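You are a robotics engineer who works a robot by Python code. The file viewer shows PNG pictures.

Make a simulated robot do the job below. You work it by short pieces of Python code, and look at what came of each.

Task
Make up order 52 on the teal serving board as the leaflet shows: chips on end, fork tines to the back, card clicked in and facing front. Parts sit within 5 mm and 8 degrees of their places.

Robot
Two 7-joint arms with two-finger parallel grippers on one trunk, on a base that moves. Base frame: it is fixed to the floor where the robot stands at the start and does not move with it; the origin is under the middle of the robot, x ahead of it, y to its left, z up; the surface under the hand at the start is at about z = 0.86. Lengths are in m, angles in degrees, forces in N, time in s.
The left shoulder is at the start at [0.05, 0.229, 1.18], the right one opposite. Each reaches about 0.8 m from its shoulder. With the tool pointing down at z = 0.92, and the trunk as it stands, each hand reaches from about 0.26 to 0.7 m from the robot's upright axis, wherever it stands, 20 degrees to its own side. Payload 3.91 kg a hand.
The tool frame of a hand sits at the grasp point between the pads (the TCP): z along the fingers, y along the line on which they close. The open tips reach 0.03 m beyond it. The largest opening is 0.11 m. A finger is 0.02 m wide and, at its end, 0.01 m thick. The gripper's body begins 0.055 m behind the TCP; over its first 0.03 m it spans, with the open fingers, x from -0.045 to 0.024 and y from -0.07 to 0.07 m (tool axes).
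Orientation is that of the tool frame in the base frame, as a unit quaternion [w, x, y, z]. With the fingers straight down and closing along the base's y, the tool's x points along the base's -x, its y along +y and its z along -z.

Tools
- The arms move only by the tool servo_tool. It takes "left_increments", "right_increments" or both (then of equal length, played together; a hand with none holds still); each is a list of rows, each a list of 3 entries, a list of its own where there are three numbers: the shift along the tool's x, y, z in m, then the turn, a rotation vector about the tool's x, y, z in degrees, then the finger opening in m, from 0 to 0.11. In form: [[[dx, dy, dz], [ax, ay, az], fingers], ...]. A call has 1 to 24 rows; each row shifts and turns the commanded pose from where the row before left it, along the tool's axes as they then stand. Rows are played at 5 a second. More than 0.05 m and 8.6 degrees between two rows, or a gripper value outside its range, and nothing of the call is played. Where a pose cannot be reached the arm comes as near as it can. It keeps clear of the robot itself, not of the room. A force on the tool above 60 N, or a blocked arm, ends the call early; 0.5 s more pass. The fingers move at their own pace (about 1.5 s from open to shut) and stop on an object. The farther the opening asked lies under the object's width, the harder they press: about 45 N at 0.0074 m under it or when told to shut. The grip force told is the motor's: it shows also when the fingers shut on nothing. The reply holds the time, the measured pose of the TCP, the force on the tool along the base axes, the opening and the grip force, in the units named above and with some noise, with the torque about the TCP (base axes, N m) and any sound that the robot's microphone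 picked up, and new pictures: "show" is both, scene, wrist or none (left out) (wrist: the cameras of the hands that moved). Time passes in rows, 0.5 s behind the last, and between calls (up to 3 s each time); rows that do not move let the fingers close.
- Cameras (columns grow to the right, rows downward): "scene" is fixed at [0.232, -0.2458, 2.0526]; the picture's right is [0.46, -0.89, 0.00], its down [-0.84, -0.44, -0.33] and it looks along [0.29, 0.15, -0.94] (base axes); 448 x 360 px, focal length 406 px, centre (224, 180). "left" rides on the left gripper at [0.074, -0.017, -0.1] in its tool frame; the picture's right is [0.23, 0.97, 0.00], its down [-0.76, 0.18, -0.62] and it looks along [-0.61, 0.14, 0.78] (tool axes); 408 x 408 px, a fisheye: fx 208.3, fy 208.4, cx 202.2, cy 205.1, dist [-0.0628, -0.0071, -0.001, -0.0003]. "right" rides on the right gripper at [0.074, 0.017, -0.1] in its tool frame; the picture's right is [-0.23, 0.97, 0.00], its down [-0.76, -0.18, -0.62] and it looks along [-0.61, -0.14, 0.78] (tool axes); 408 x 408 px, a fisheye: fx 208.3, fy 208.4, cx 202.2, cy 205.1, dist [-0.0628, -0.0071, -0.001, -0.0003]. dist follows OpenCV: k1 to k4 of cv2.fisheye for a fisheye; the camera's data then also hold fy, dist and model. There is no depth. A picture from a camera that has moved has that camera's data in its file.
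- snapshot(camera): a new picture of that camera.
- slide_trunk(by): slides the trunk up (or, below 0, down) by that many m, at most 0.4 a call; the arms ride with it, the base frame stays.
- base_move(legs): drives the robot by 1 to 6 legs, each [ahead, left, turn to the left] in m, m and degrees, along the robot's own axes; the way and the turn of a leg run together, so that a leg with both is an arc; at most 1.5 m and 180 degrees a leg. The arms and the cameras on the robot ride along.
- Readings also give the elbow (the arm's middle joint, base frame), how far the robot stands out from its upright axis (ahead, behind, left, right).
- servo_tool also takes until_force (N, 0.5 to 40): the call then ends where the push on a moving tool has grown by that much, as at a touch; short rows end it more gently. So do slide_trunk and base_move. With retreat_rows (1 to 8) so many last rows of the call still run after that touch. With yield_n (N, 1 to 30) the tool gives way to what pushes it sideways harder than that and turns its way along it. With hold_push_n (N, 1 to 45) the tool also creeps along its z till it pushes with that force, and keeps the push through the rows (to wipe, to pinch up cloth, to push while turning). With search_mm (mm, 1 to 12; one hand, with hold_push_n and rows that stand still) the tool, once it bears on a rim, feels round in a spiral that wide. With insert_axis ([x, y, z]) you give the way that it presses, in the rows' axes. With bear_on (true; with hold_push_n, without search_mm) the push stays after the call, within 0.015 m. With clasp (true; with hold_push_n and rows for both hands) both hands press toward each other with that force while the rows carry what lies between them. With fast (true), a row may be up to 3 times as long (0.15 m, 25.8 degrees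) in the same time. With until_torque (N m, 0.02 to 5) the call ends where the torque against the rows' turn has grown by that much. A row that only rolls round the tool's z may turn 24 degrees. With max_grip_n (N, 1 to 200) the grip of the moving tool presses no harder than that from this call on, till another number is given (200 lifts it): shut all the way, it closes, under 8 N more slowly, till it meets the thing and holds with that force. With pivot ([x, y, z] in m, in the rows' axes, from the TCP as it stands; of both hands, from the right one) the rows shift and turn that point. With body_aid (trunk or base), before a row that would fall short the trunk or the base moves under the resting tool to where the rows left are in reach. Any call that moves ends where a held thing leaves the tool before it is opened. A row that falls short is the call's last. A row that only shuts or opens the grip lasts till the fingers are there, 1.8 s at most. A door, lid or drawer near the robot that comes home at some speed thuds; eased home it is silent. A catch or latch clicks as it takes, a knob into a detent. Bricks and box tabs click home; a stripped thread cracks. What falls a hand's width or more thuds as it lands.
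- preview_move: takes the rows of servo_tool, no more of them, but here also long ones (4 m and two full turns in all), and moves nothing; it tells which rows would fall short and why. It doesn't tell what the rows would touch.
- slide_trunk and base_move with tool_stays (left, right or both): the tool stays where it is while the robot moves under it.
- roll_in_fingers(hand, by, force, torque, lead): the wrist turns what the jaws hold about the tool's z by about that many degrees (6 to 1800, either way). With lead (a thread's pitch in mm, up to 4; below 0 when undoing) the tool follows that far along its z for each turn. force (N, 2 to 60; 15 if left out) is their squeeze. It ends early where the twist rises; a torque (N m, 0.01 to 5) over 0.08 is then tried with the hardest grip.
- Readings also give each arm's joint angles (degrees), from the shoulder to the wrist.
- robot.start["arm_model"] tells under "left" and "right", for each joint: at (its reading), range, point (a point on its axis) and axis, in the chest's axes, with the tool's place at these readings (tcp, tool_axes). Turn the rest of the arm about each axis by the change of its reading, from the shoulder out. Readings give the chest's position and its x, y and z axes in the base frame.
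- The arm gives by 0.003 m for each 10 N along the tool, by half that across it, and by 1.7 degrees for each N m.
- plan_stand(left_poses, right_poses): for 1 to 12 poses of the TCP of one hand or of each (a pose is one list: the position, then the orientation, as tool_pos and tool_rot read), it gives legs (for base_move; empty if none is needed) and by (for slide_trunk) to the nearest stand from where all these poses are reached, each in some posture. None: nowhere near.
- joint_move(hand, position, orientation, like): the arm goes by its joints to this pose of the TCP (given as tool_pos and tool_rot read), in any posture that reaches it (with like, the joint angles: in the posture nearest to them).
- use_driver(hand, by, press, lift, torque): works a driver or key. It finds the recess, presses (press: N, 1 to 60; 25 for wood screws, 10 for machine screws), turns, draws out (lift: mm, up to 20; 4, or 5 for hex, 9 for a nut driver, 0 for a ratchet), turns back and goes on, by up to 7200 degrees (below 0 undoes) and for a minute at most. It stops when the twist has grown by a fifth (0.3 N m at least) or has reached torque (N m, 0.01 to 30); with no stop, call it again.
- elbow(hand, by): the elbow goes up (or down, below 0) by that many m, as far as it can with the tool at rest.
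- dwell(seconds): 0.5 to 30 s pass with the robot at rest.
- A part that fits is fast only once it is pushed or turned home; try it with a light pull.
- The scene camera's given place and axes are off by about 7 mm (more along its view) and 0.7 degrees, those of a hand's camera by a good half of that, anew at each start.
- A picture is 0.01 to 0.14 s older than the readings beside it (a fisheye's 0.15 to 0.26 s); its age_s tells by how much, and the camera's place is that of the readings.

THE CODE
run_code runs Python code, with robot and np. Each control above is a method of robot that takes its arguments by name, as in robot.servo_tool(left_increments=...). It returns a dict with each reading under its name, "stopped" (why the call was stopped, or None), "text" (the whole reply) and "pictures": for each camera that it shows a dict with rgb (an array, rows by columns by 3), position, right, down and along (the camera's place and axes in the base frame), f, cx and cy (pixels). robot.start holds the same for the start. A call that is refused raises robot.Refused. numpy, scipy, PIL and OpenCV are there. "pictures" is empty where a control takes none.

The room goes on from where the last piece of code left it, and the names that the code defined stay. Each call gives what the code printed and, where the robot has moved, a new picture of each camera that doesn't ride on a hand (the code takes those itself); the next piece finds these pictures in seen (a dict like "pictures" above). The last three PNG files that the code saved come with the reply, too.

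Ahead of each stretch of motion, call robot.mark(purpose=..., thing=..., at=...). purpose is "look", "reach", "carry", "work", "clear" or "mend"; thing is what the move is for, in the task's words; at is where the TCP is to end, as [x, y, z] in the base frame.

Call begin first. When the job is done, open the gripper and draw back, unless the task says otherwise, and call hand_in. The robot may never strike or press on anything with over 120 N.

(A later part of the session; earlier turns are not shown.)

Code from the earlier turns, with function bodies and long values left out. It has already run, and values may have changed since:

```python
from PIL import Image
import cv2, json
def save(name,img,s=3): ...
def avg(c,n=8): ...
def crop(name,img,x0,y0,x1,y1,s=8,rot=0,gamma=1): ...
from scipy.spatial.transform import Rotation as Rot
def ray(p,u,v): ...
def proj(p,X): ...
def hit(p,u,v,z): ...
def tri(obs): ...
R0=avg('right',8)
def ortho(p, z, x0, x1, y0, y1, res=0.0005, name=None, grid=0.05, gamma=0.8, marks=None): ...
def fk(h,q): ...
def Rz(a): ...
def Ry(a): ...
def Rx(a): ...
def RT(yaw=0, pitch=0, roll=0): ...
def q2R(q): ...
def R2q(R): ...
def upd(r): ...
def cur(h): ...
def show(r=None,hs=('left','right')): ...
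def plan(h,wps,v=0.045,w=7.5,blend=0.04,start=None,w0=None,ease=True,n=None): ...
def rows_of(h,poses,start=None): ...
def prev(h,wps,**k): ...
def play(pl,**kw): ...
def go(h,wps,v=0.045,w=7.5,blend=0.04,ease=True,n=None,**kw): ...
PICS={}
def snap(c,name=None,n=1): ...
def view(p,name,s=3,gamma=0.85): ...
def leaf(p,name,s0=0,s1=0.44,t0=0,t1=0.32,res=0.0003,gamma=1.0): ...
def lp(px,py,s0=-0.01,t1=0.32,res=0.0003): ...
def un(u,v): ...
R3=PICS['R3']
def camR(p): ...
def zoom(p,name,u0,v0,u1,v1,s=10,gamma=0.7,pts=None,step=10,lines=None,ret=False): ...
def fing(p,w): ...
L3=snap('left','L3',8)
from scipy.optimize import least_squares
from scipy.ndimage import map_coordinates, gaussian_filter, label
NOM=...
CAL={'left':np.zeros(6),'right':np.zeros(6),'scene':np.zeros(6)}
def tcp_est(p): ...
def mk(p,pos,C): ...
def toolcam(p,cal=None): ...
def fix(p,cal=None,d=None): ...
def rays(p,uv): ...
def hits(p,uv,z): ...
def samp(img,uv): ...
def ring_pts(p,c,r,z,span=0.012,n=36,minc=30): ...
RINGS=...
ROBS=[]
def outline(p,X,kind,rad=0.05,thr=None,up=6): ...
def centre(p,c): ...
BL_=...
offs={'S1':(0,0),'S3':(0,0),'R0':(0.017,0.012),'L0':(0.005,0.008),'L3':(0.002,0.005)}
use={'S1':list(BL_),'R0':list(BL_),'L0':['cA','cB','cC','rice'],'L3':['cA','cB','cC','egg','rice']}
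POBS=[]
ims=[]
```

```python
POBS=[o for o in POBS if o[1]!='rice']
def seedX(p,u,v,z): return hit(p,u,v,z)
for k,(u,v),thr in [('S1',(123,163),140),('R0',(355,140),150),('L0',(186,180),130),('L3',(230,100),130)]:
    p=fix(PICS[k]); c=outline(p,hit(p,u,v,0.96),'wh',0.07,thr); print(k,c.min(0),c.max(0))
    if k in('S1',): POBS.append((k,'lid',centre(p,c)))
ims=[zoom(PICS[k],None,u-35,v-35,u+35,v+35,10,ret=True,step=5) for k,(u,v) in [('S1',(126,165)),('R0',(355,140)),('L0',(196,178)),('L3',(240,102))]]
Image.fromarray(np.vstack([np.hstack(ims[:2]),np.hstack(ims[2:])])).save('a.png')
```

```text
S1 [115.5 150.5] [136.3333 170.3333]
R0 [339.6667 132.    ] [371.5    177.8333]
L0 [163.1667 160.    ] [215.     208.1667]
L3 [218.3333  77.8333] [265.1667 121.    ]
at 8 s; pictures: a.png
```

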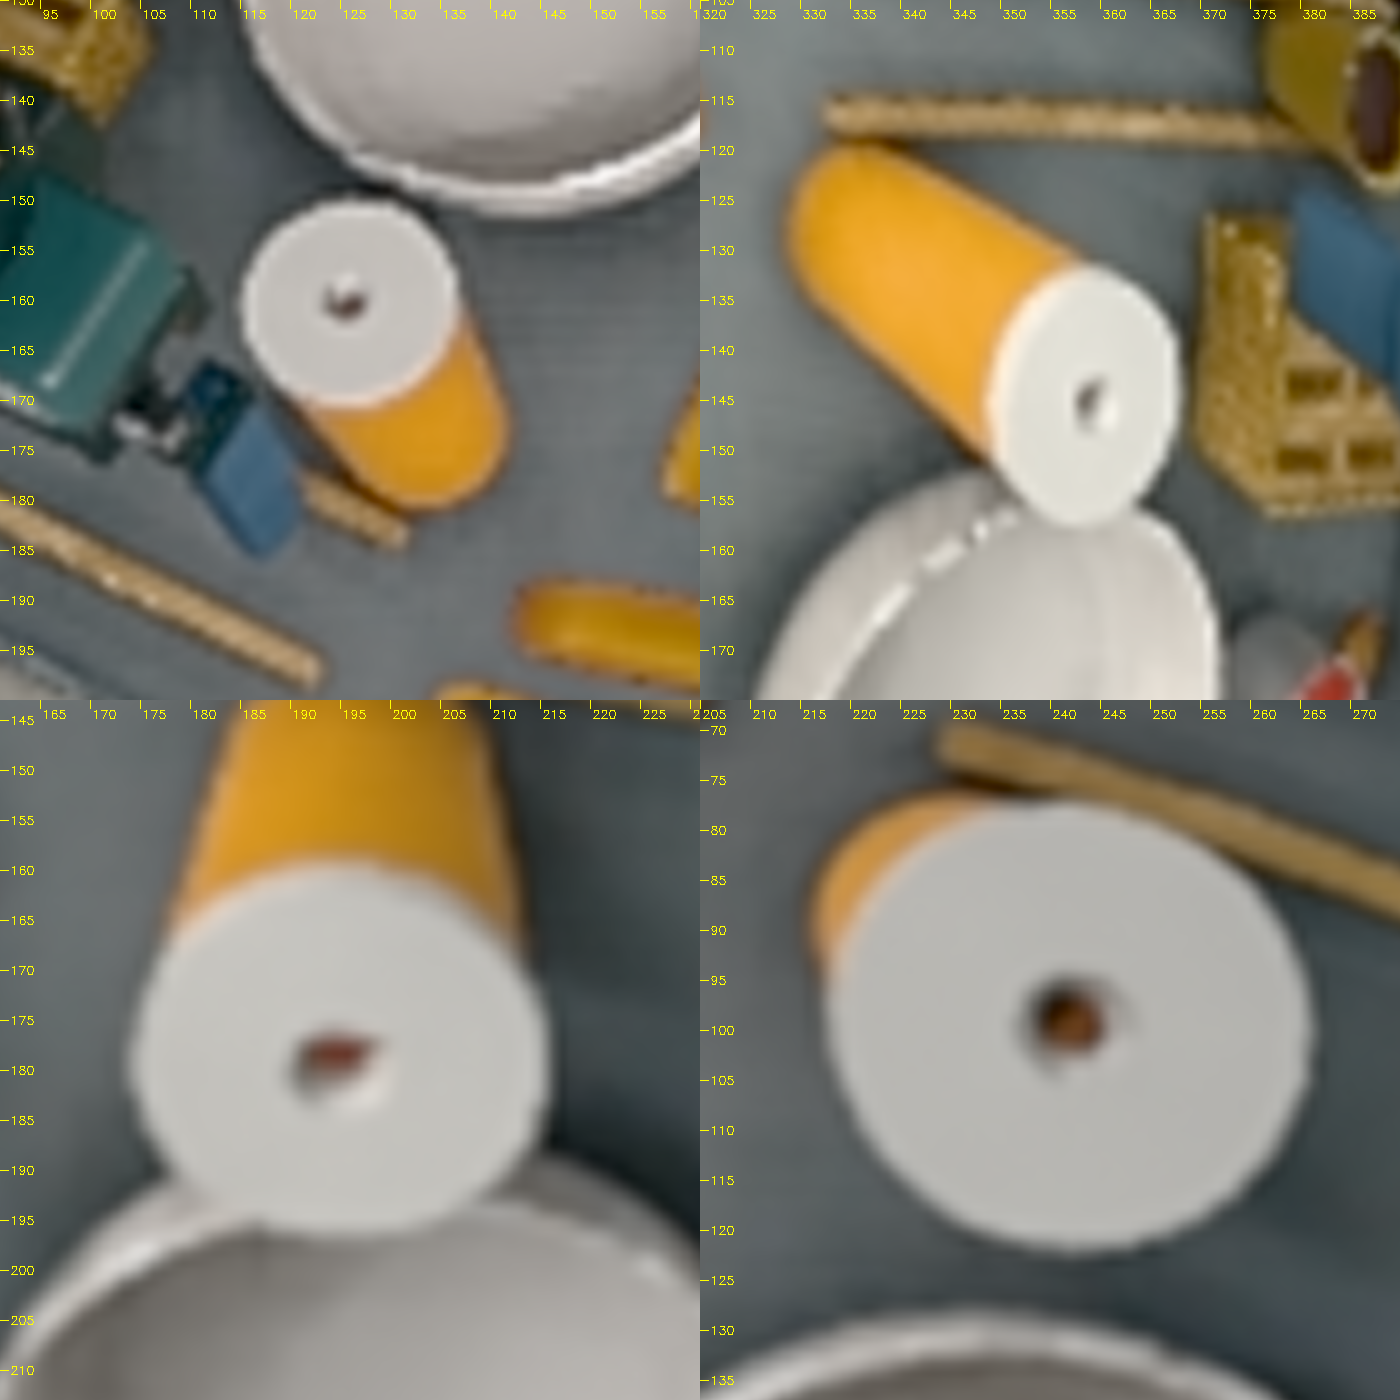

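```python
POBS+= [('R0','lid',np.array([358.6,144.5])),('L0','lid',np.array([195.0,178.3])),('L3','lid',np.array([241.9,99.5]))]
# hand features: (name, sign y, uv)
HF={'right':[('tipn',1,(271.6,151.0)),('tipf',1,(272.6,173.6)),('tipn',-1,(125.6,182.4)),('tipf',-1,(134.2,200.0)),('edge',1,(298.4,225.6)),('edge',-1,(115.6,255.6)),('s2',-1,(76.2,271.4)),('s1',-1,(112.3,271.6)),('s1',1,(255.5,255.6)),('s2',1,(316.5,241.2))],
    'left':[('tipn',-1,(127.2,141.2)),('tipf',-1,(125.8,164.8)),('tipn',1,(278.0,173.8)),('tipf',1,(269.4,193.0)),('edge',-1,(97.8,214.0)),('edge',1,(288.4,245.0)),('s2',-1,(71.2,227.6)),('s1',-1,(134.4,242.8)),('s1',1,(293.6,263.2)),('s2',1,(333.0,264.4))]}
EXTRA=[]   # callables giving more residuals
def BA(verbose=True):
    pics=sorted({o[0] for o in ROBS+POBS if PICS[o[0]]['cam']!='scene'}); rn=sorted({o[1] for o in ROBS}); pn=sorted({o[1] for o in POBS})
    x0={}
    for c in CAL: x0['c'+c]=CAL[c].copy()
    for k in pics: x0['d'+k]=np.zeros(6)
    for k in rn: x0['r'+k]=np.array(RINGS[k],float)
    x0['zr']=np.array([0.865])
    for k in pn: x0['p'+k]=tri([(fix(PICS[o[0]]),*o[2]) for o in POBS if o[1]==k])[0]
    x0['hand']=np.array([0.01,0.03,0.0551,0.024,0.02,-0.05,0.04,-0.03,-0.03,-0.03,-0.03])
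    keys=list(x0); sz=np.cumsum([0]+[len(x0[k]) for k in keys])
    def unp(x): return {k:x[sz[i]:sz[i+1]] for i,k in enumerate(keys)}
    def res(x,det=False):
        v=unp(x); cal={c:v['c'+c] for c in CAL}; out={}
        F={k:fix(PICS[k],cal,v.get('d'+k)) for k in {o[0] for o in ROBS+POBS}}
        for k,nm,uv in ROBS:
            c=v['r'+nm]; X=hits(F[k],uv,v['zr'][0]); e=X[:,:2]-c[:2]; rho=np.linalg.norm(e,axis=1); Y=X.copy(); Y[:,:2]=c[:2]+e*(c[2]/rho)[:,None]
            T_=np.c_[-e[:,1],e[:,0],np.zeros(len(e))]/rho[:,None]; a=proj(F[k],Y); tt=proj(F[k],Y+1e-3*T_)-a; tt/=np.linalg.norm(tt,axis=1)[:,None]
            out[k+nm]=((uv-a)[:,0]*tt[:,1]-(uv-a)[:,1]*tt[:,0])/(0.9 if PICS[k]['cam']!='scene' else 0.8)
        for k,nm,uv in POBS: out[k+nm]=(proj(F[k],v['p'+nm])-uv)/0.35
        a,zt,hw,xs,y1,zs,y2=v['hand'][:7]; j=7
        for h in HF:
            tc=toolcam(PICS['R0' if h=='right' else 'L0'],cal); e=[]
            for nm,sg,uv in HF[h]:
                if nm=='edge': X=[-a,sg*hw,v['hand'][j]]; j+=1
                else: X={'tipn':[a,sg*hw,zt],'tipf':[-a,sg*hw,zt],'s1':[xs,sg*y1,zs],'s2':[xs,sg*y2,zs]}[nm]
                e+=list((proj(tc,X)-uv)/0.5)
            out['hand'+h]=np.array(e)
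        out['prior']=np.r_[(a-0.01)/0.001,(zt-0.03)/0.0007,(hw-0.0551)/0.0005,(xs-0.024)/0.003]
        for c in CAL: out['pc'+c]=cal[c]/(np.r_[[0.007]*3,[0.012]*3] if c=='scene' else np.r_[[0.004]*3,[0.007]*3])
        for k in pics: out['pd'+k]=v['d'+k]/np.r_[[0.0006]*3,[0.0012]*3]
        for i,f in enumerate(EXTRA): out['x%d'%i]=f(v,cal)
        return out if det else np.concatenate(list(out.values()))
    s=least_squares(res,np.concatenate([x0[k] for k in keys]),x_scale=0.001,loss='soft_l1',f_scale=2.0)
    v=unp(s.x); sd=unp(np.sqrt(np.diag(np.linalg.pinv(s.jac.T@s.jac))))
    if verbose:
        print('cost',s.cost,len(s.fun))
        for k in keys: print(k,v[k],'+-',sd[k])
        print({k:round(float(np.sqrt(np.mean(e**2))),1) for k,e in res(s.x,True).items()})
    for c in CAL: CAL[c]=v['c'+c].copy()
    for k in pics: PICS[k]['d']=v['d'+k].copy()
    for k in rn: RINGS[k]=tuple(v['r'+k])
    return v
V=BA()
```

```text
cost 24.352954027107902 973
cleft [-0.0054  0.0004  0.0016 -0.0018 -0.0129 -0.0019] +- [0.0006 0.0003 0.0011 0.0017 0.0033 0.0018]
cright [ 0.0012  0.0035 -0.0003 -0.0011 -0.0056 -0.0006] +- [0.0006 0.0003 0.0011 0.0016 0.0029 0.0016]
cscene [ 0.002   0.0011 -0.0009  0.011  -0.0092 -0.0036] +- [0.0051 0.0056 0.0028 0.0044 0.0046 0.002 ]
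dL0 [ 0.0003 -0.0001  0.0003 -0.0002 -0.0003  0.0004] +- [0.0005 0.0005 0.0006 0.0011 0.0011 0.0011]
dL3 [-0.0005  0.0003 -0.0001  0.0002  0.0002 -0.0003] +- [0.0005 0.0005 0.0005 0.0011 0.0011 0.0011]
dR0 [ 0.0004 -0.     -0.     -0.0003 -0.0003  0.0001] +- [0.0006 0.0006 0.0005 0.0011 0.0012 0.0011]
dR1 [-0.0003 -0.0002 -0.0002 -0.0002  0.0003  0.    ] +- [0.0006 0.0006 0.0006 0.0012 0.0012 0.0012]
rbowl [ 0.5404 -0.2165  0.054 ] +- [0.0014 0.0007 0.0002]
rcup [ 0.6853 -0.2964  0.0289] +- [0.0018 0.0007 0.0002]
rp1 [ 0.4956 -0.3715  0.025 ] +- [0.0015 0.0011 0.0002]
rp2 [ 0.4957 -0.4495  0.0248] +- [0.0016 0.0013 0.0002]
rp3 [ 0.4959 -0.5276  0.0251] +- [0.0017 0.0015 0.0003]
rstand [ 0.6881 -0.1766  0.0319] +- [0.0018 0.0007 0.0002]
zr [0.8754] +- [0.0017]
pcA [0.4317 0.1312 0.8662] +- [0.0013 0.0007 0.0022]
pcB [0.4793 0.1258 0.8662] +- [0.0014 0.0007 0.0021]
pcC [0.5614 0.1402 0.8693] +- [0.0015 0.0008 0.0022]
pcD [0.7589 0.0309 0.8676] +- [0.0032 0.0014 0.0042]
pegg [0.5358 0.0839 0.8709] +- [0.0015 0.0008 0.0023]
plid [0.5054 0.2226 0.9695] +- [0.0012 0.0007 0.0019]
hand [ 0.0094  0.0296  0.0557  0.0234  0.0251 -0.0633  0.0458 -0.0262 -0.0274 -0.0244 -0.0239] +- [0.0002 0.0007 0.0004 0.0005 0.0003 0.0009 0.0006 0.0008 0.0008 0.0008 0.0008]
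{'S0stand': 0.1, 'S0cup': 0.1, 'S0bowl': 0.2, 'S0p1': 0.1, 'S0p2': 0.1, 'S0p3': 0.1, 'S1stand': 0.2, 'S1bowl': 0.2, 'S1p1': 0.1, 'S3stand': 0.2, 'S3cup': 0.1, 'S3bowl': 0.2, 'S3p1': 0.2, 'S3p2': 0.1, 'R0stand': 0.2, 'R0cup': 0.2, 'R0bowl': 0.2, 'R0p1': 0.2, 'R0p2': 0.2, 'R0p3': 0.2, 'L0stand': 0.1, 'L0cup': 0.1, 'L0bowl': 0.1, 'L3stand': 0.1, 'L3cup': 0.1, 'L3bowl': 0.2, 'R1cup': 0.2, 'S1cA': 0.1, 'S1cB': 0.3, 'S1cC': 0.3, 'S1cD': 0.0, 'S1egg': 0.2, 'R0cA': 0.2, 'R0cB': 0.4, 'R0cC': 0.3, 'R0cD': 0.0, 'R0egg': 0.1, 'L0cA': 0.4, 'L0cB': 0.3, 'L0cC': 0.6, 'L3cA': 0.4, 'L3cB': 0.4, 'L3cC': 0.3, 'L3egg': 0.1, 'S1lid': 0.1, 'R0lid': 0.8, 'L0lid': 0.3, 'L3lid': 0.5, 'handright': 0.6, 'handleft': 0.4, 'prior': 0.7, 'pcleft': 1.0, 'pcright': 0.5, 'pcscene': 0.5, 'pdL0': 0.3, 'pdL3': 0.4, 'pdR0': 0.3, 'pdR1': 0.3}
at 8 s; pictures: none, as the robot has not moved
```

```python
F=lambda k: fix(PICS[k])
ortho(F('S1'),0.868,0.36,0.86,-0.05,0.60,0.00045,'a.png',grid=0.02)
ortho(F('S3'),0.868,0.36,0.86,-0.05,0.60,0.00045,'b.png',grid=0.02)
ortho(F('L3'),0.868,0.36,0.86,-0.05,0.60,0.00045,'c.png',grid=0.02)
```

```text
at 8 s; pictures: a.png, b.png, c.png
```

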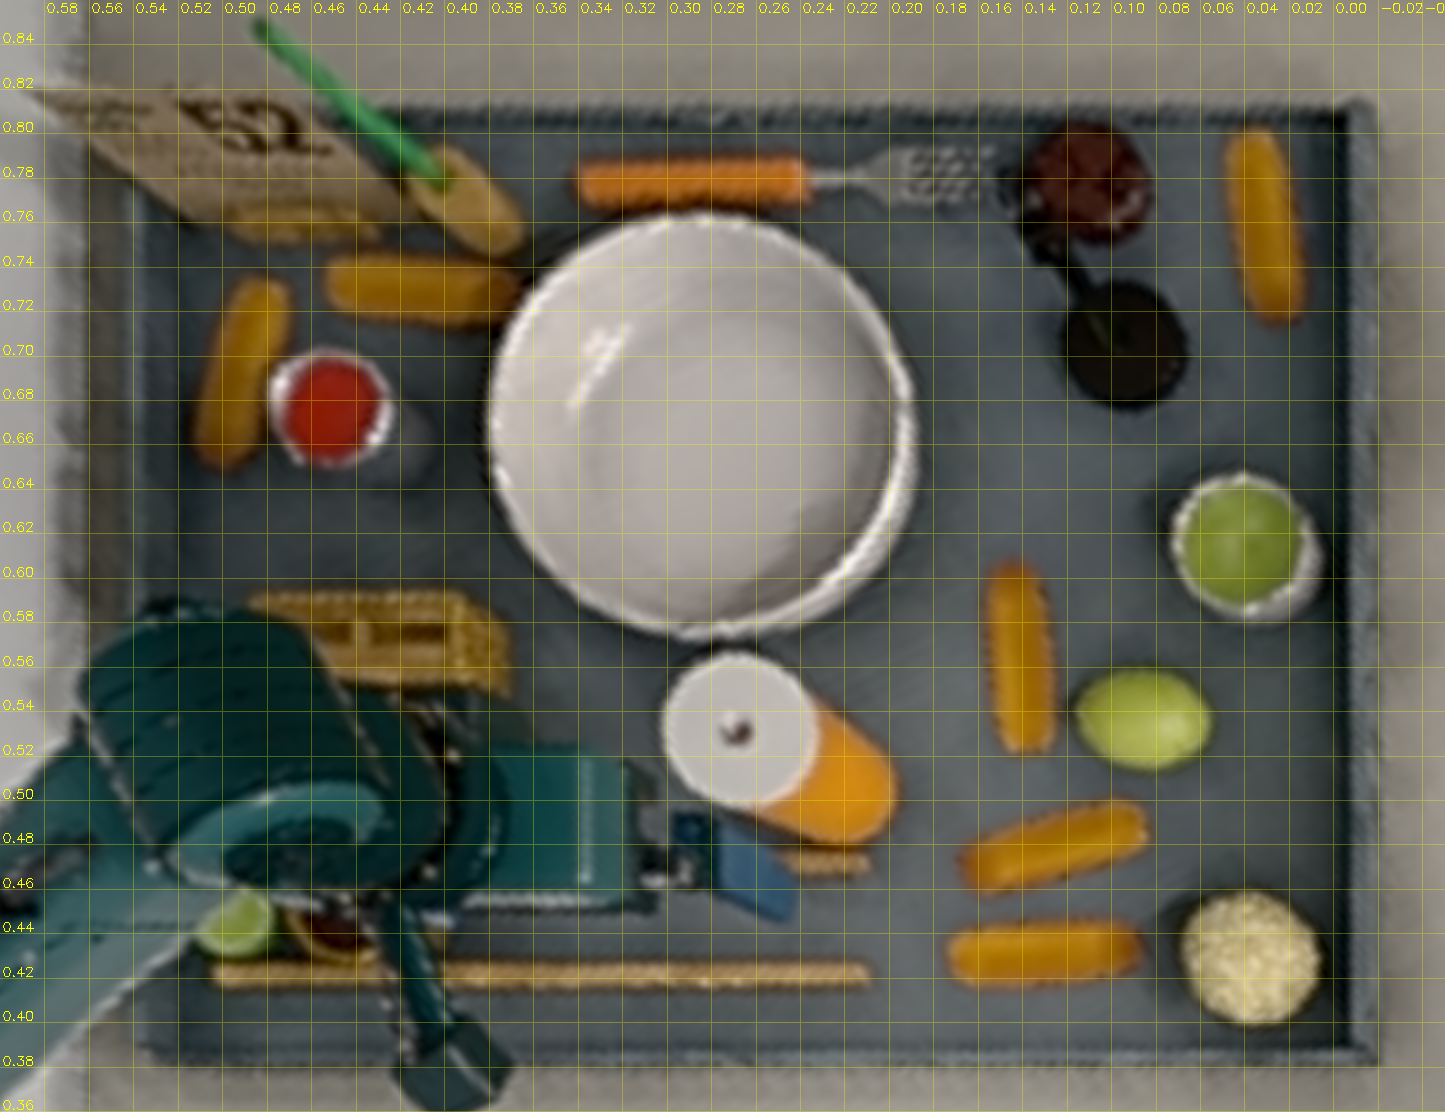

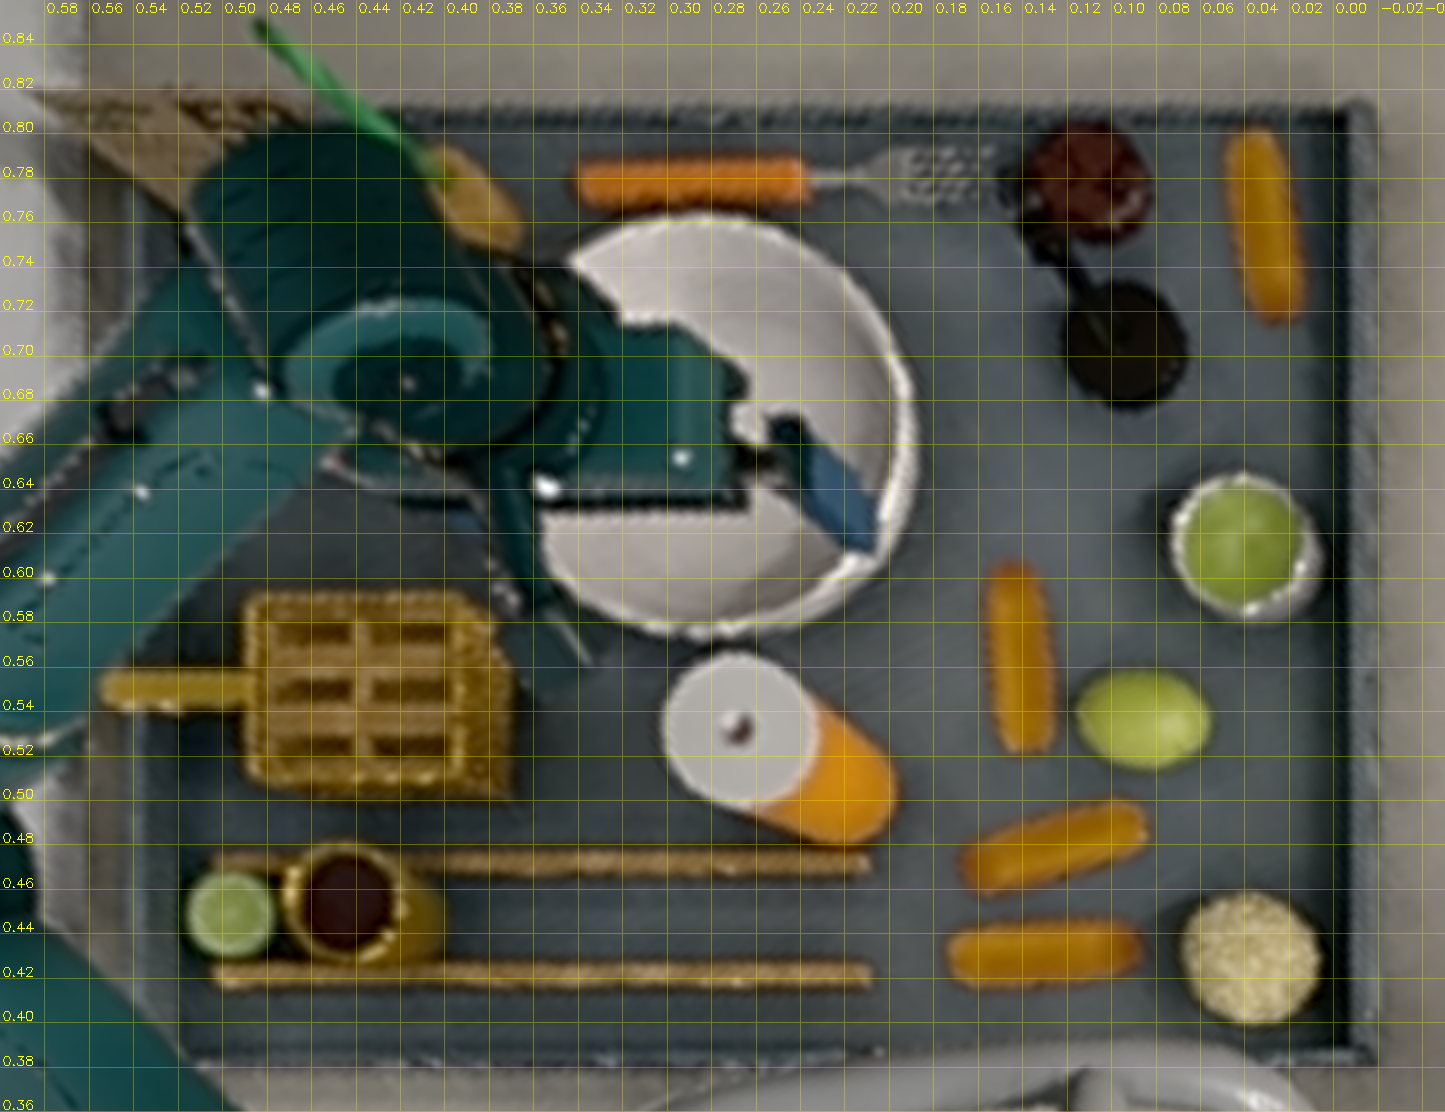

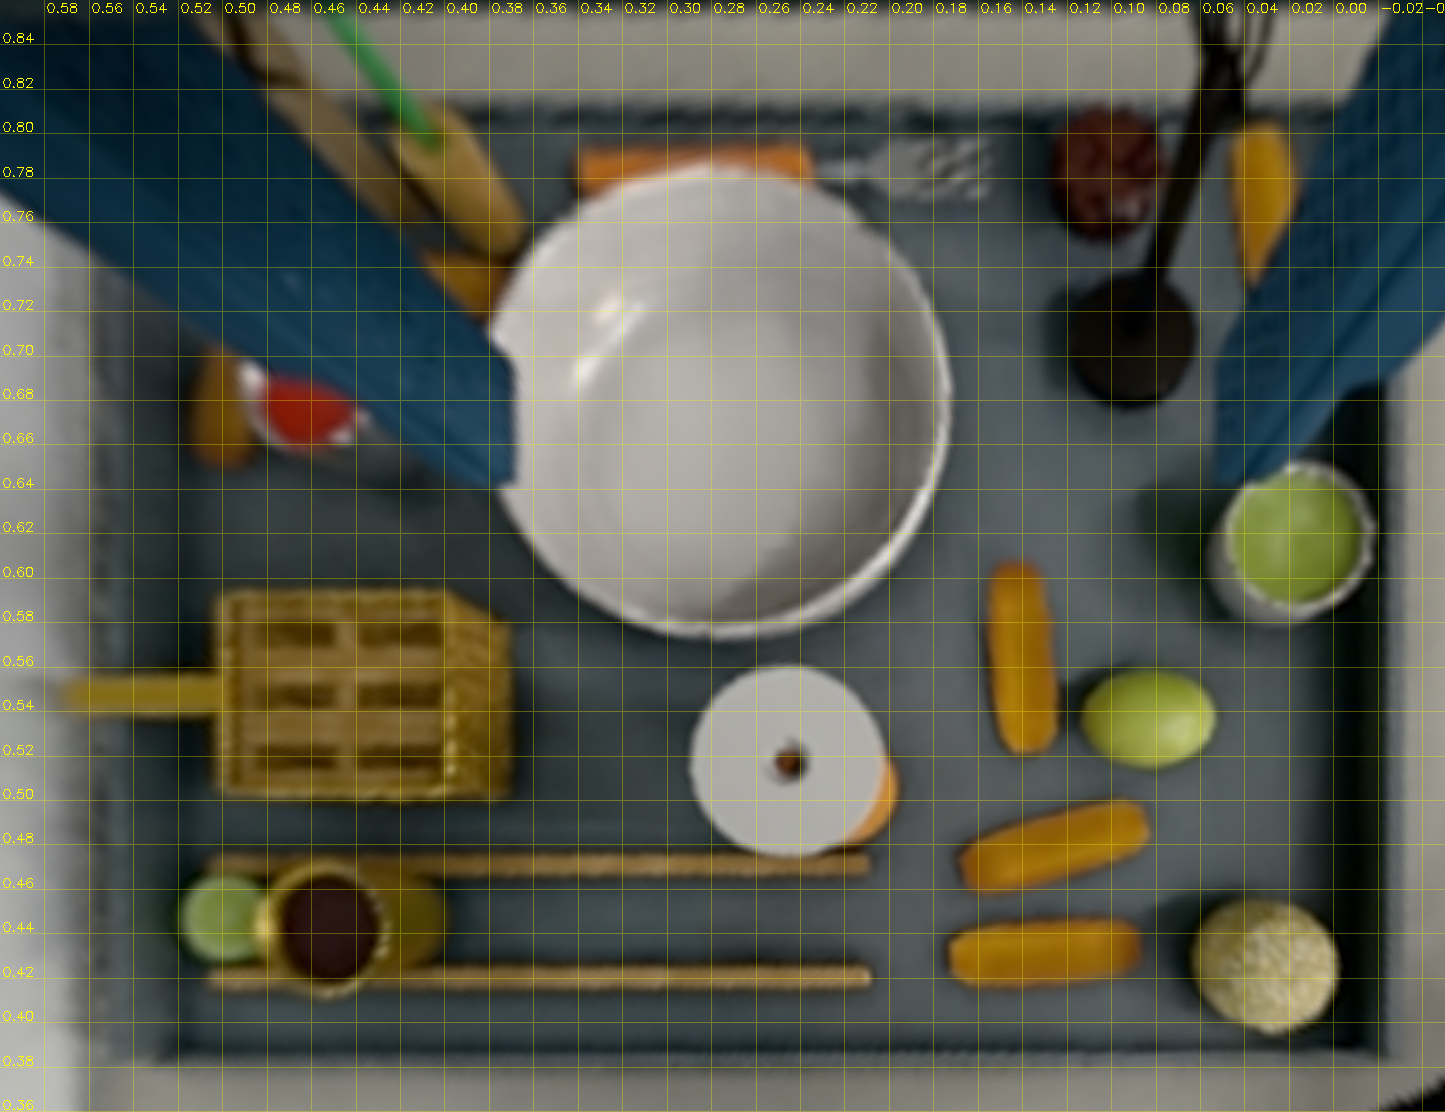

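```python
def o2p(k,px,py,z=0.868,x1=0.86,y1=0.60,res=0.00045):
    p=F(k); return (p,*proj(p,[x1-py*res,y1-px*res,z]))
T_={'bTL':((245,592),(215,590)),'bTR':((467,592),(457,590)),'bBL':((243,783),(212,797)),'bBR':((467,783),(457,797)),'slot_mL':((313,689),(293,696)),'slot_mR':((410,689),(400,696)),'slot_fR':((410,632),(402,634)),'handle':((100,690),(62,696)),
'red':((332,410),(303,408)),'brass':((347,903),(331,927)),'lime':((231,914),(222,918)),'green':((1242,543),(1295,537)),'patty':((1090,183),(1108,172)),'forkL':((578,183),(578,172)),'forkR':((812,181),(812,170)),'standbase':((1124,345),(1132,340)),'rice':((1251,957),(1266,966)),'bowl':((696,420),(712,400)),'strawhold':((443,185),(435,143)),'railend':((868,974),(868,977))}
for k,(a,b) in T_.items(): print(k,*tri([o2p('S3',*a),o2p('L3',*b)]))
S=F('S1')
print('wall',hit(S,135,8,0.858),hit(S,16,171,0.858),hit(S,101,55,0.858),'counter front',hit(S,150,244,0.858),hit(S,265,305,0.858))
ims=[zoom(PICS[k],None,u-h,v-h,u+h,v+h,350/h,0.45,ret=True,step=5) for k,(u,v),h in [('S1',(200,127),25),('L3',(132,195),35),('S1',(118,73),25),('R0',(373,208),25)]]
Image.fromarray(np.vstack([np.hstack(ims[:2]),np.hstack(ims[2:])])).save('a.png')
```

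```text
bTL [0.5803 0.4628 0.9115] [0.0001 0.0001]
bTR [0.5793 0.3649 0.9146] [0.0001 0.0001]
bBL [0.498  0.4642 0.9109] [0.0003 0.0003]
bBR [0.4983 0.368  0.9092] [0.0003 0.0003]
slot_mL [0.5395 0.4362 0.9065] [0.0002 0.0002]
slot_mR [0.5403 0.3959 0.9027] [0.0004 0.0004]
slot_fR [0.5677 0.4007 0.8943] [0.0002 0.0002]
handle [0.5392 0.529  0.9064] [0. 0.]
red [0.6594 0.432  0.9036] [0.0036 0.0036]
brass [0.4464 0.4214 0.9061] [0.0003 0.0003]
lime [0.4473 0.4903 0.878 ] [0.0006 0.0006]
green [0.6038 0.0322 0.9049] [0. 0.]
patty [0.7699 0.1044 0.8837] [0.0006 0.0006]
forkL [0.7718 0.3337 0.8807] [0.0001 0.0001]
forkR [0.7752 0.232  0.8768] [0.001 0.001]
standbase [0.7019 0.0921 0.8757] [0.0002 0.0002]
rice [0.4272 0.0344 0.8796] [0.0003 0.0003]
bowl [0.6526 0.2643 0.9173] [0.0004 0.0004]
strawhold [0.7563 0.3755 0.9128] [0.0007 0.0007]
railend [0.421  0.2087 0.8706] [0.0004 0.0004]
wall [1.0696 0.5691 0.858 ] [0.3422 0.5616 0.858 ] [0.8359 0.5657 0.858 ] counter front [0.3378 0.064  0.858 ] [ 0.3385 -0.313   0.858 ]
at 8 s; pictures: a.png
```

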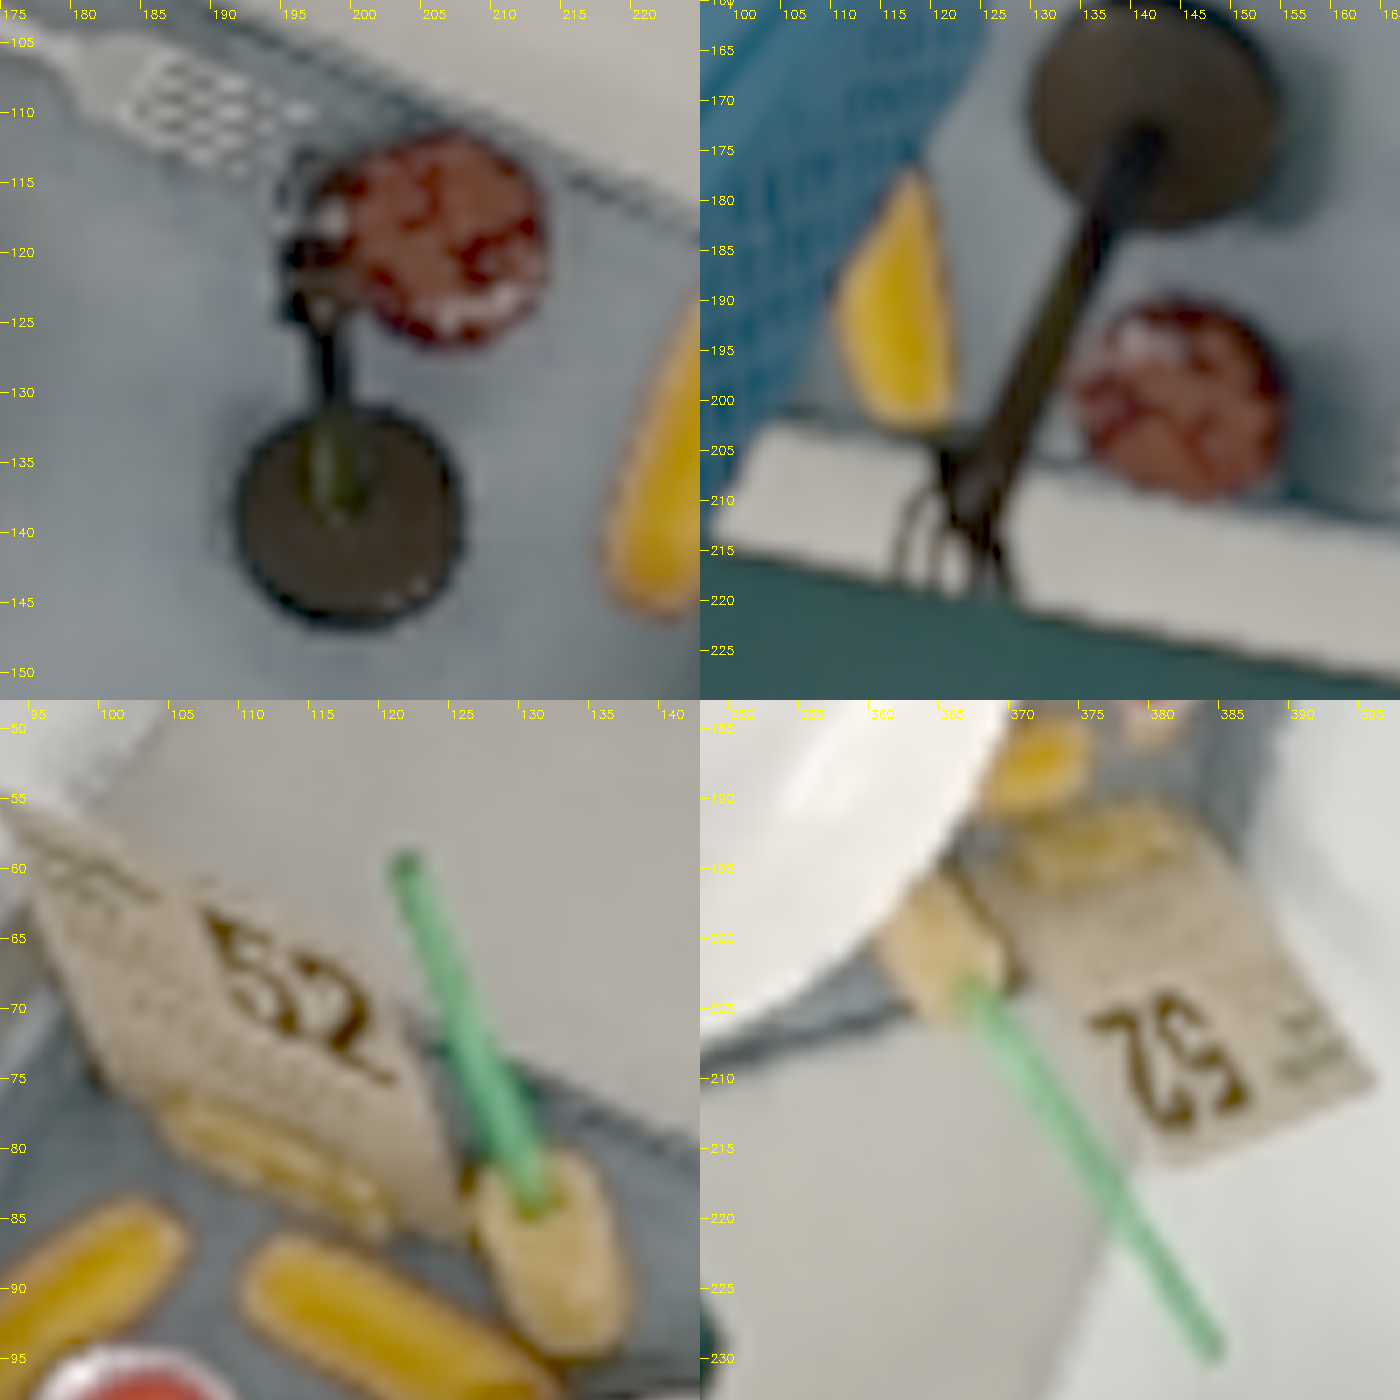

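```python
S=F('S1'); r0=F('R0'); l3=F('L3')
print('cardTL',tri([(S,92.7,55.3),(r0,396.3,210.2)])); print('cardTR',tri([(S,120.3,67.3),(r0,381.2,216.5)]))
print('cardBR',tri([(S,127,87.5),(r0,365.8,194.5)]))
print('strawtop',tri([(S,122,59.5),(r0,384.8,229.8)])); print('straw in',tri([(S,131,83.8),(r0,367.2,203.5),(l3,265,226.5)]))
print('pole foot',tri([(S,198.7,138),(l3,141.5,174)])); print('clip base',tri([(S,197.3,122.5),(l3,124.8,208)]))
for (u,v) in [(196.8,113)]:
    d=ray(S,u,v); o=S['position']; print(o+d*(0.702-o[0])/d[0])
# board in calibrated scene picture
a=ortho(F('S0'),0.873,0.40,0.76,-0.66,-0.08,0.0004,'a.png',grid=0.02,marks=[RINGS[k] for k in RINGS])
ortho(F('R0'),0.873,0.40,0.76,-0.66,-0.08,0.0004,'b.png',grid=0.02,marks=[RINGS[k] for k in RINGS])
```

```text
cardTL (array([0.7582, 0.503 , 0.9848]), array([0.001, 0.001]))
cardTR (array([0.7604, 0.4021, 0.9837]), array([0.0014, 0.0014]))
cardBR (array([0.7618, 0.4091, 0.8642]), array([0.0001, 0.0001]))
strawtop (array([0.7593, 0.379 , 1.0387]), array([0.001, 0.001]))
straw in (array([0.7583, 0.3784, 0.9117]), array([0.0005, 0.0006, 0.0008]))
pole foot (array([0.6976, 0.0938, 0.8898]), array([0.001, 0.001]))
clip base (array([0.6978, 0.0911, 0.9945]), array([0.0007, 0.0007]))
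[0.702  0.0911 1.0422]
at 8 s; pictures: a.png, b.png
```

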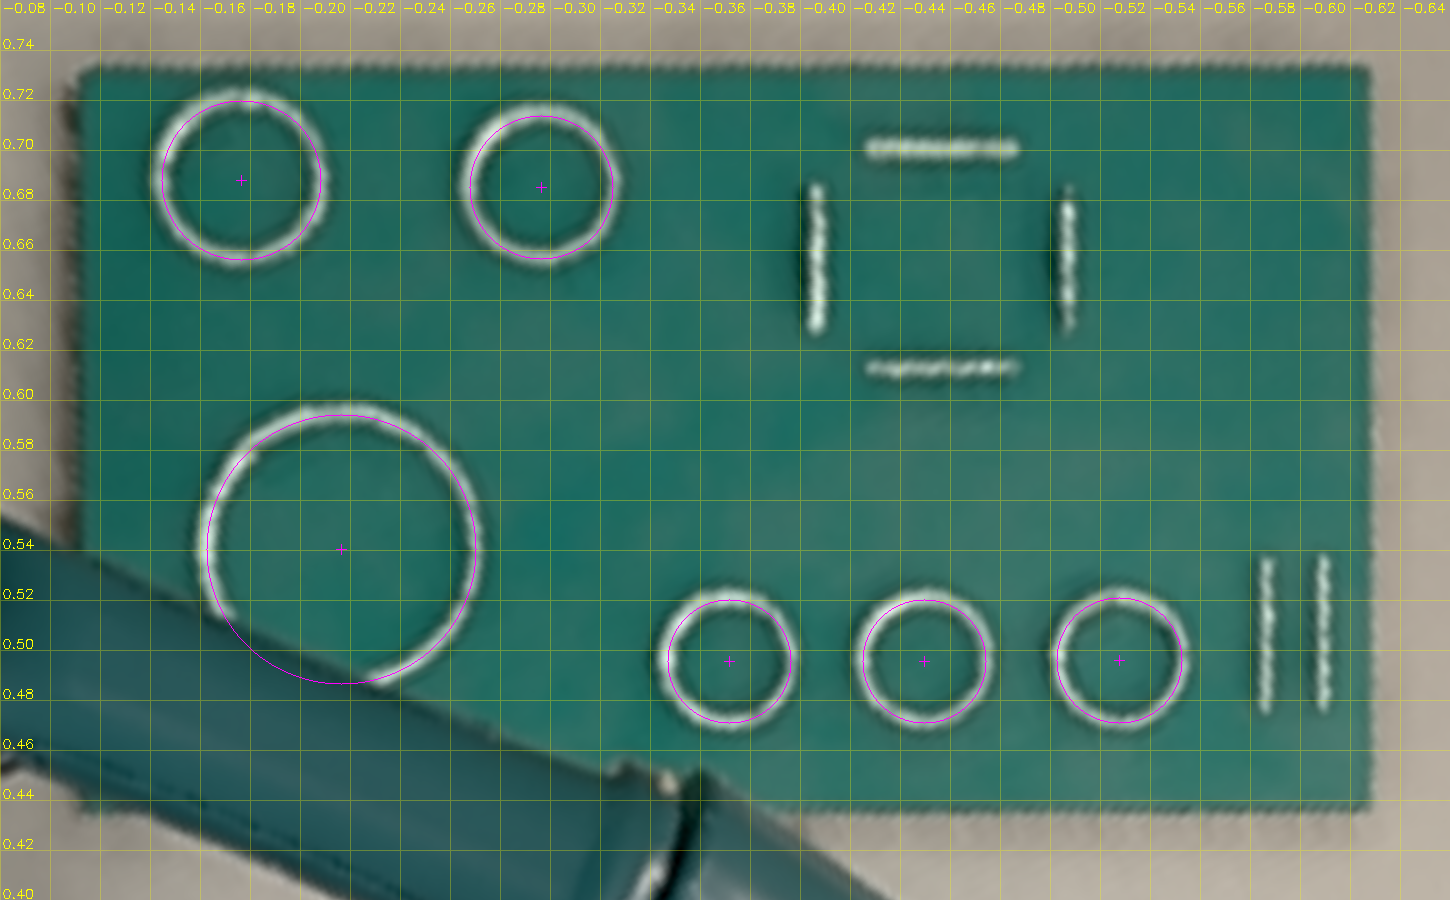

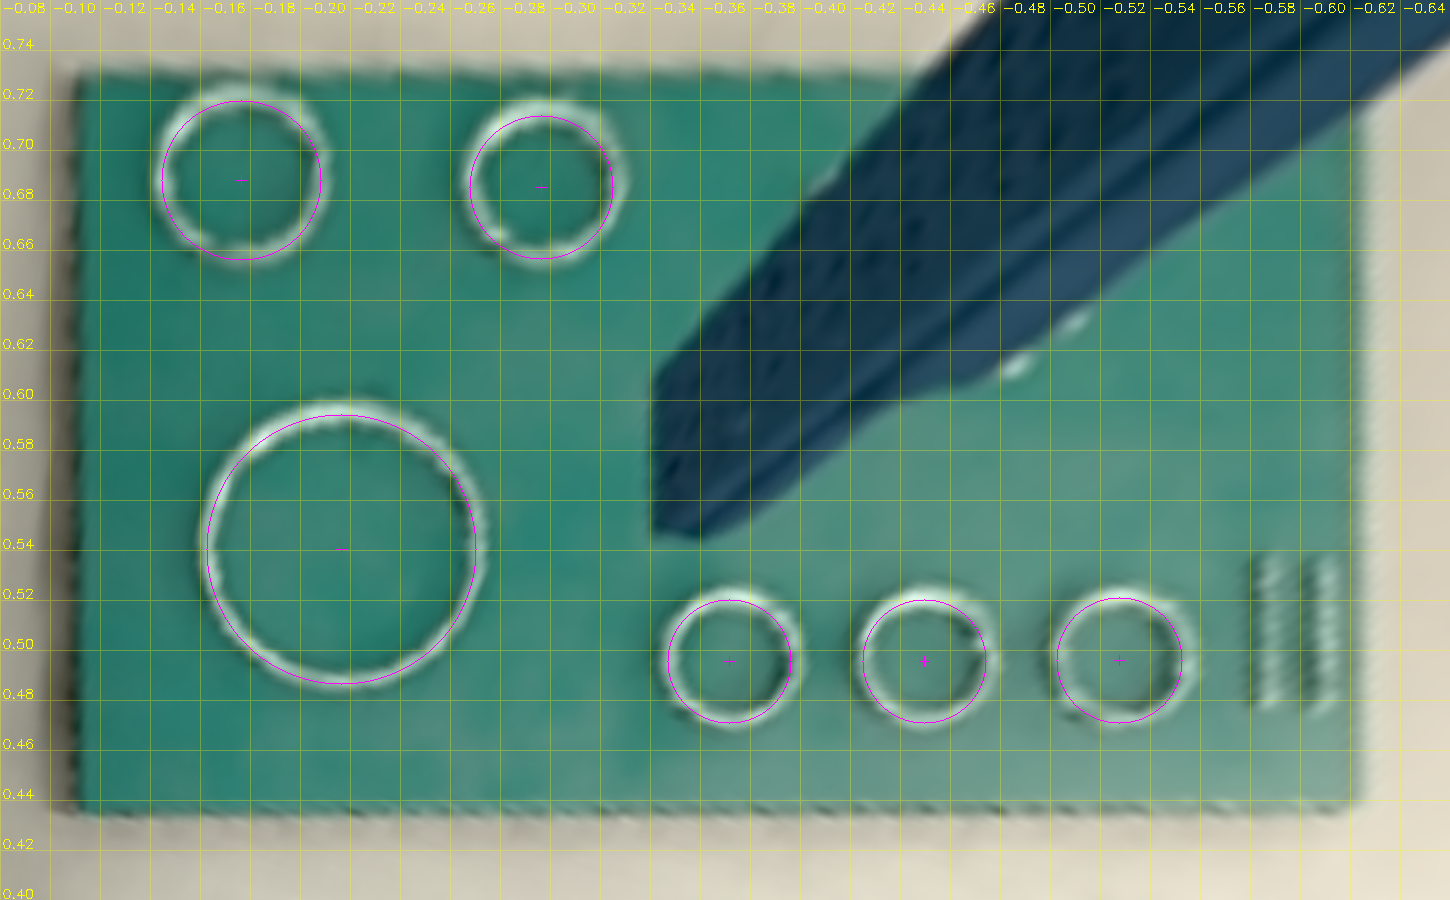

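```python
A=leaf(R3,None,0.30,0.42,0.01,0.09,0.00008)
def cen(f,u,v,thr):
    lab,_=label(f>thr); m=(lab==lab[v,u]).astype(np.uint8); cs,_=cv2.findContours(m,cv2.RETR_EXTERNAL,cv2.CHAIN_APPROX_NONE); c=max(cs,key=len); e=cv2.fitEllipse(c); return e
g=A[...,0]
E={'cup':cen(g,590,200,110),'bowl':cen(g,450,380,90),'rice':cen(-g,381,488,-110),'egg':cen(-A[...,2],452,599,-105),'p1':cen(g,769,622,75),'p3':cen(g,1098,625,85),'lime':cen(A[...,1]-A[...,2],509,476,60),'stand':cen(-A[...,1],366,170,-45)}
for k,e in E.items(): print(k,np.round(e[0],1),np.round(e[1],1),round(e[2],1))
src=np.array([(231,115),(1326,122),(1314,750),(227,738),(366,214),E['cup'][0],E['bowl'][0],E['p1'][0],(935,624),E['p3'][0],(950,288)],float)
dst=np.array([(0.7345,-0.110),(0.7345,-0.629),(0.4355,-0.629),(0.4355,-0.110)]+[RINGS[k][:2] for k in['stand','cup','bowl','p1','p2','p3']]+[(0.657,-0.4567)],float)
H,_=cv2.findHomography(src,dst); ap=lambda q: cv2.perspectiveTransform(np.array(q,float).reshape(-1,1,2),H).reshape(-1,2)
print((ap(src)-dst)*1000)
b=ap(E['bowl'][0])[0]
for k,q in [('rice',E['rice'][0]),('egg',E['egg'][0]),('lime',E['lime'][0]),('patty',(508,473)),('forkend',(1245,706)),('forktip',(1250,315)),('fork neck',(1247,486)),('handle end',(1187,290)),('cardL',(255,213)),('cardR',(476,213))]:
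    print(k,ap(q)[0],'rel bowl',ap(q)[0]-b)
im=np.ascontiguousarray((255*(A/255)**0.7).astype(np.uint8))
for e in E.values(): cv2.ellipse(im,e,(255,0,255),1)
cv2.circle(im,(508,473),50,(255,0,0),1)
Image.fromarray(im[320:740,240:660]).resize((1260,1260),Image.BICUBIC).save('a.png')
```

```text
cup [615.9 223.7] [116.  117.4] 121.7
bowl [444.4 524.6] [345.6 348. ] 130.5
rice [381.4 487.9] [118.9 122.3] 77.3
egg [451.8 598.9] [ 99.8 129.3] 86.7
p1 [769.2 621. ] [104.7 106.8] 136.8
p3 [1097.2  624.3] [88.5 89.9] 130.3
lime [511.2 477.2] [61.9 63.8] 160.0
stand [363.6 214. ] [146.7 179.2] 82.6
[[ 1.3455 -1.2033]
 [ 0.0505 -0.6424]
 [ 1.8232 -0.8628]
 [-0.3646 -0.4416]
 [ 0.7018  0.0765]
 [-0.4993  0.1746]
 [-0.4565  1.272 ]
 [-0.1734  0.0517]
 [-0.6988 -0.776 ]
 [-0.0227  0.7185]
 [-1.7058  1.6328]]
rice [ 0.5573 -0.1847] rel bowl [0.0174 0.0305]
egg [ 0.5041 -0.2191] rel bowl [-0.0358 -0.0038]
lime [ 0.5631 -0.2472] rel bowl [ 0.0232 -0.0319]
patty [ 0.5651 -0.2457] rel bowl [ 0.0252 -0.0304]
forkend [ 0.4578 -0.5971] rel bowl [-0.0821 -0.3819]
forktip [ 0.6435 -0.596 ] rel bowl [ 0.1036 -0.3808]
fork neck [ 0.5626 -0.5961] rel bowl [ 0.0226 -0.3809]
handle end [ 0.6551 -0.5664] rel bowl [ 0.1152 -0.3511]
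cardL [ 0.689 -0.123] rel bowl [0.149  0.0923]
cardR [ 0.6896 -0.2293] rel bowl [ 0.1496 -0.0141]
at 8 s; pictures: a.png
```

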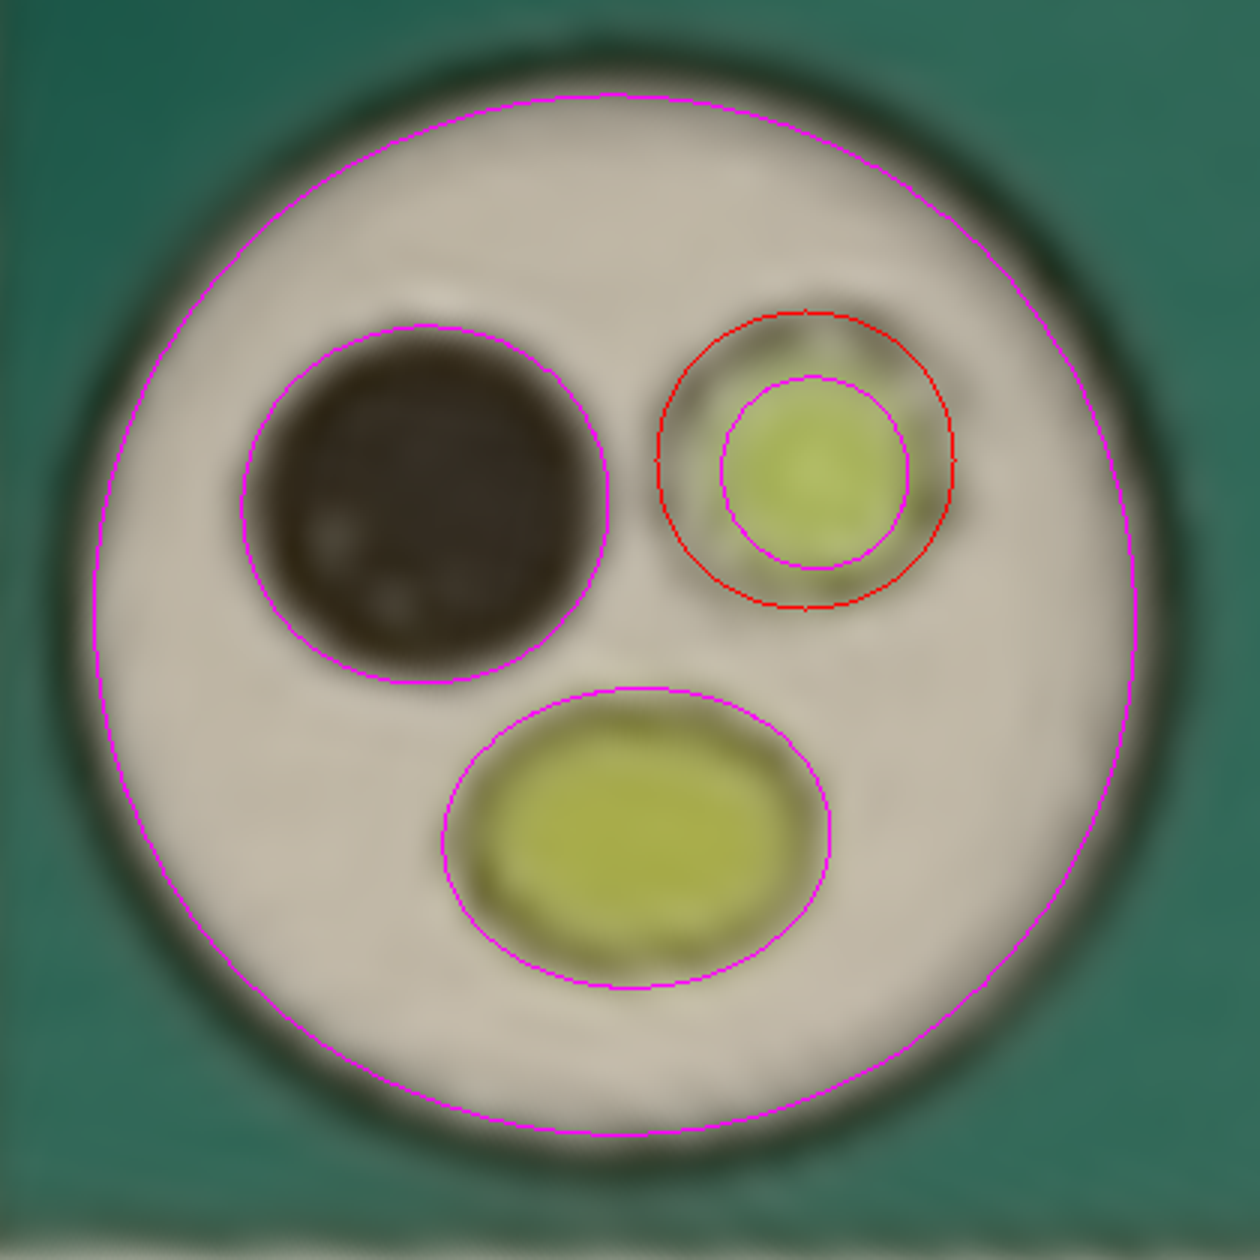

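```python
tc=toolcam(PICS['R3'])
def onx(tc,u,v,x):
    d=ray(tc,u,v); o=tc['position']; return o+d*(x-o[0])/d[0]
for X,Y in [(1058,55),(1100,48),(1130,62),(1155,95),(1178,135),(1225,142),(1270,205),(1330,290),(1377,365),(1310,385),(1400,367),(1450,450)]:
    print((X,Y),onx(tc,60+X/5,140+Y/5,0.0095))
print('rail')
for X,Y in [(1345,395),(52,590),(1440,600),(1437,636)]: print(onx(tc,60+X/5,140+Y/5,0.0234))
print('housing')
for X,Y in [(1040,812),(1100,965),(1090,1020),(185,890),(152,1000),(866,1135),(310,1110)]: print(onx(tc,X/3-.33,Y/3-.33,0.026))
def box(lo,hi):
    c=np.array([[x,y,z] for x in(lo[0],hi[0]) for y in(lo[1],hi[1]) for z in(lo[2],hi[2])])
    return [c[[i,j]] for i in range(8) for j in range(i+1,8) if bin(i^j).count('1')==1]
def handlines(p,T,w=0.11):
    t,R=T; L=box((-0.045,-0.056,-0.085),(0.024,0.056,-0.055))+box((-0.045,-0.062,-0.115),(0.026,0.062,-0.085))+box((0.06,-0.035,-0.125),(0.095,0.0,-0.09))
    for sg in(-1,1): L+=box((-.01,sg*w/2,-0.055),(.01,sg*(w/2+.01),0.03))
    return [proj(p,t+l@R.T) for l in L]
zoom(PICS['S0'],'a.png',40,105,130,195,12,0.6,lines=handlines(F('S0'),F('L0')['T']))
zoom(PICS['S1'],'b.png',295,155,385,245,12,0.6,lines=handlines(F('S1'),F('R1')['T']))
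zoom(PICS['S0'],'c.png',150,165,240,255,12,0.6,lines=handlines(F('S0'),F('R0')['T']))
```

```text
(1058, 55) [0.0095 0.0559 0.0298]
(1100, 48) [0.0095 0.0625 0.0301]
(1130, 62) [0.0095 0.0652 0.0245]
(1155, 95) [0.0095 0.065  0.0143]
(1178, 135) [0.0095 0.0641 0.0037]
(1225, 142) [0.0095 0.0694 0.0005]
(1270, 205) [ 0.0095  0.069  -0.0135]
(1330, 290) [ 0.0095  0.069  -0.0291]
(1377, 365) [ 0.0095  0.0689 -0.0406]
(1310, 385) [ 0.0095  0.0608 -0.041 ]
(1400, 367) [ 0.0095  0.0712 -0.0416]
(1450, 450) [ 0.0095  0.0712 -0.0526]
rail
[ 0.0234  0.0546 -0.0553]
[ 0.0234 -0.0539 -0.0556]
[ 0.0234  0.0539 -0.0737]
[ 0.0234  0.0525 -0.0761]
housing
[ 0.026   0.0502 -0.0782]
[ 0.026   0.0514 -0.0961]
[ 0.026   0.0491 -0.1011]
[ 0.026  -0.0466 -0.0778]
[ 0.026  -0.0478 -0.0958]
[ 0.026   0.0282 -0.1029]
[ 0.026  -0.019  -0.1018]
at 8 s; pictures: a.png, b.png, c.png
```

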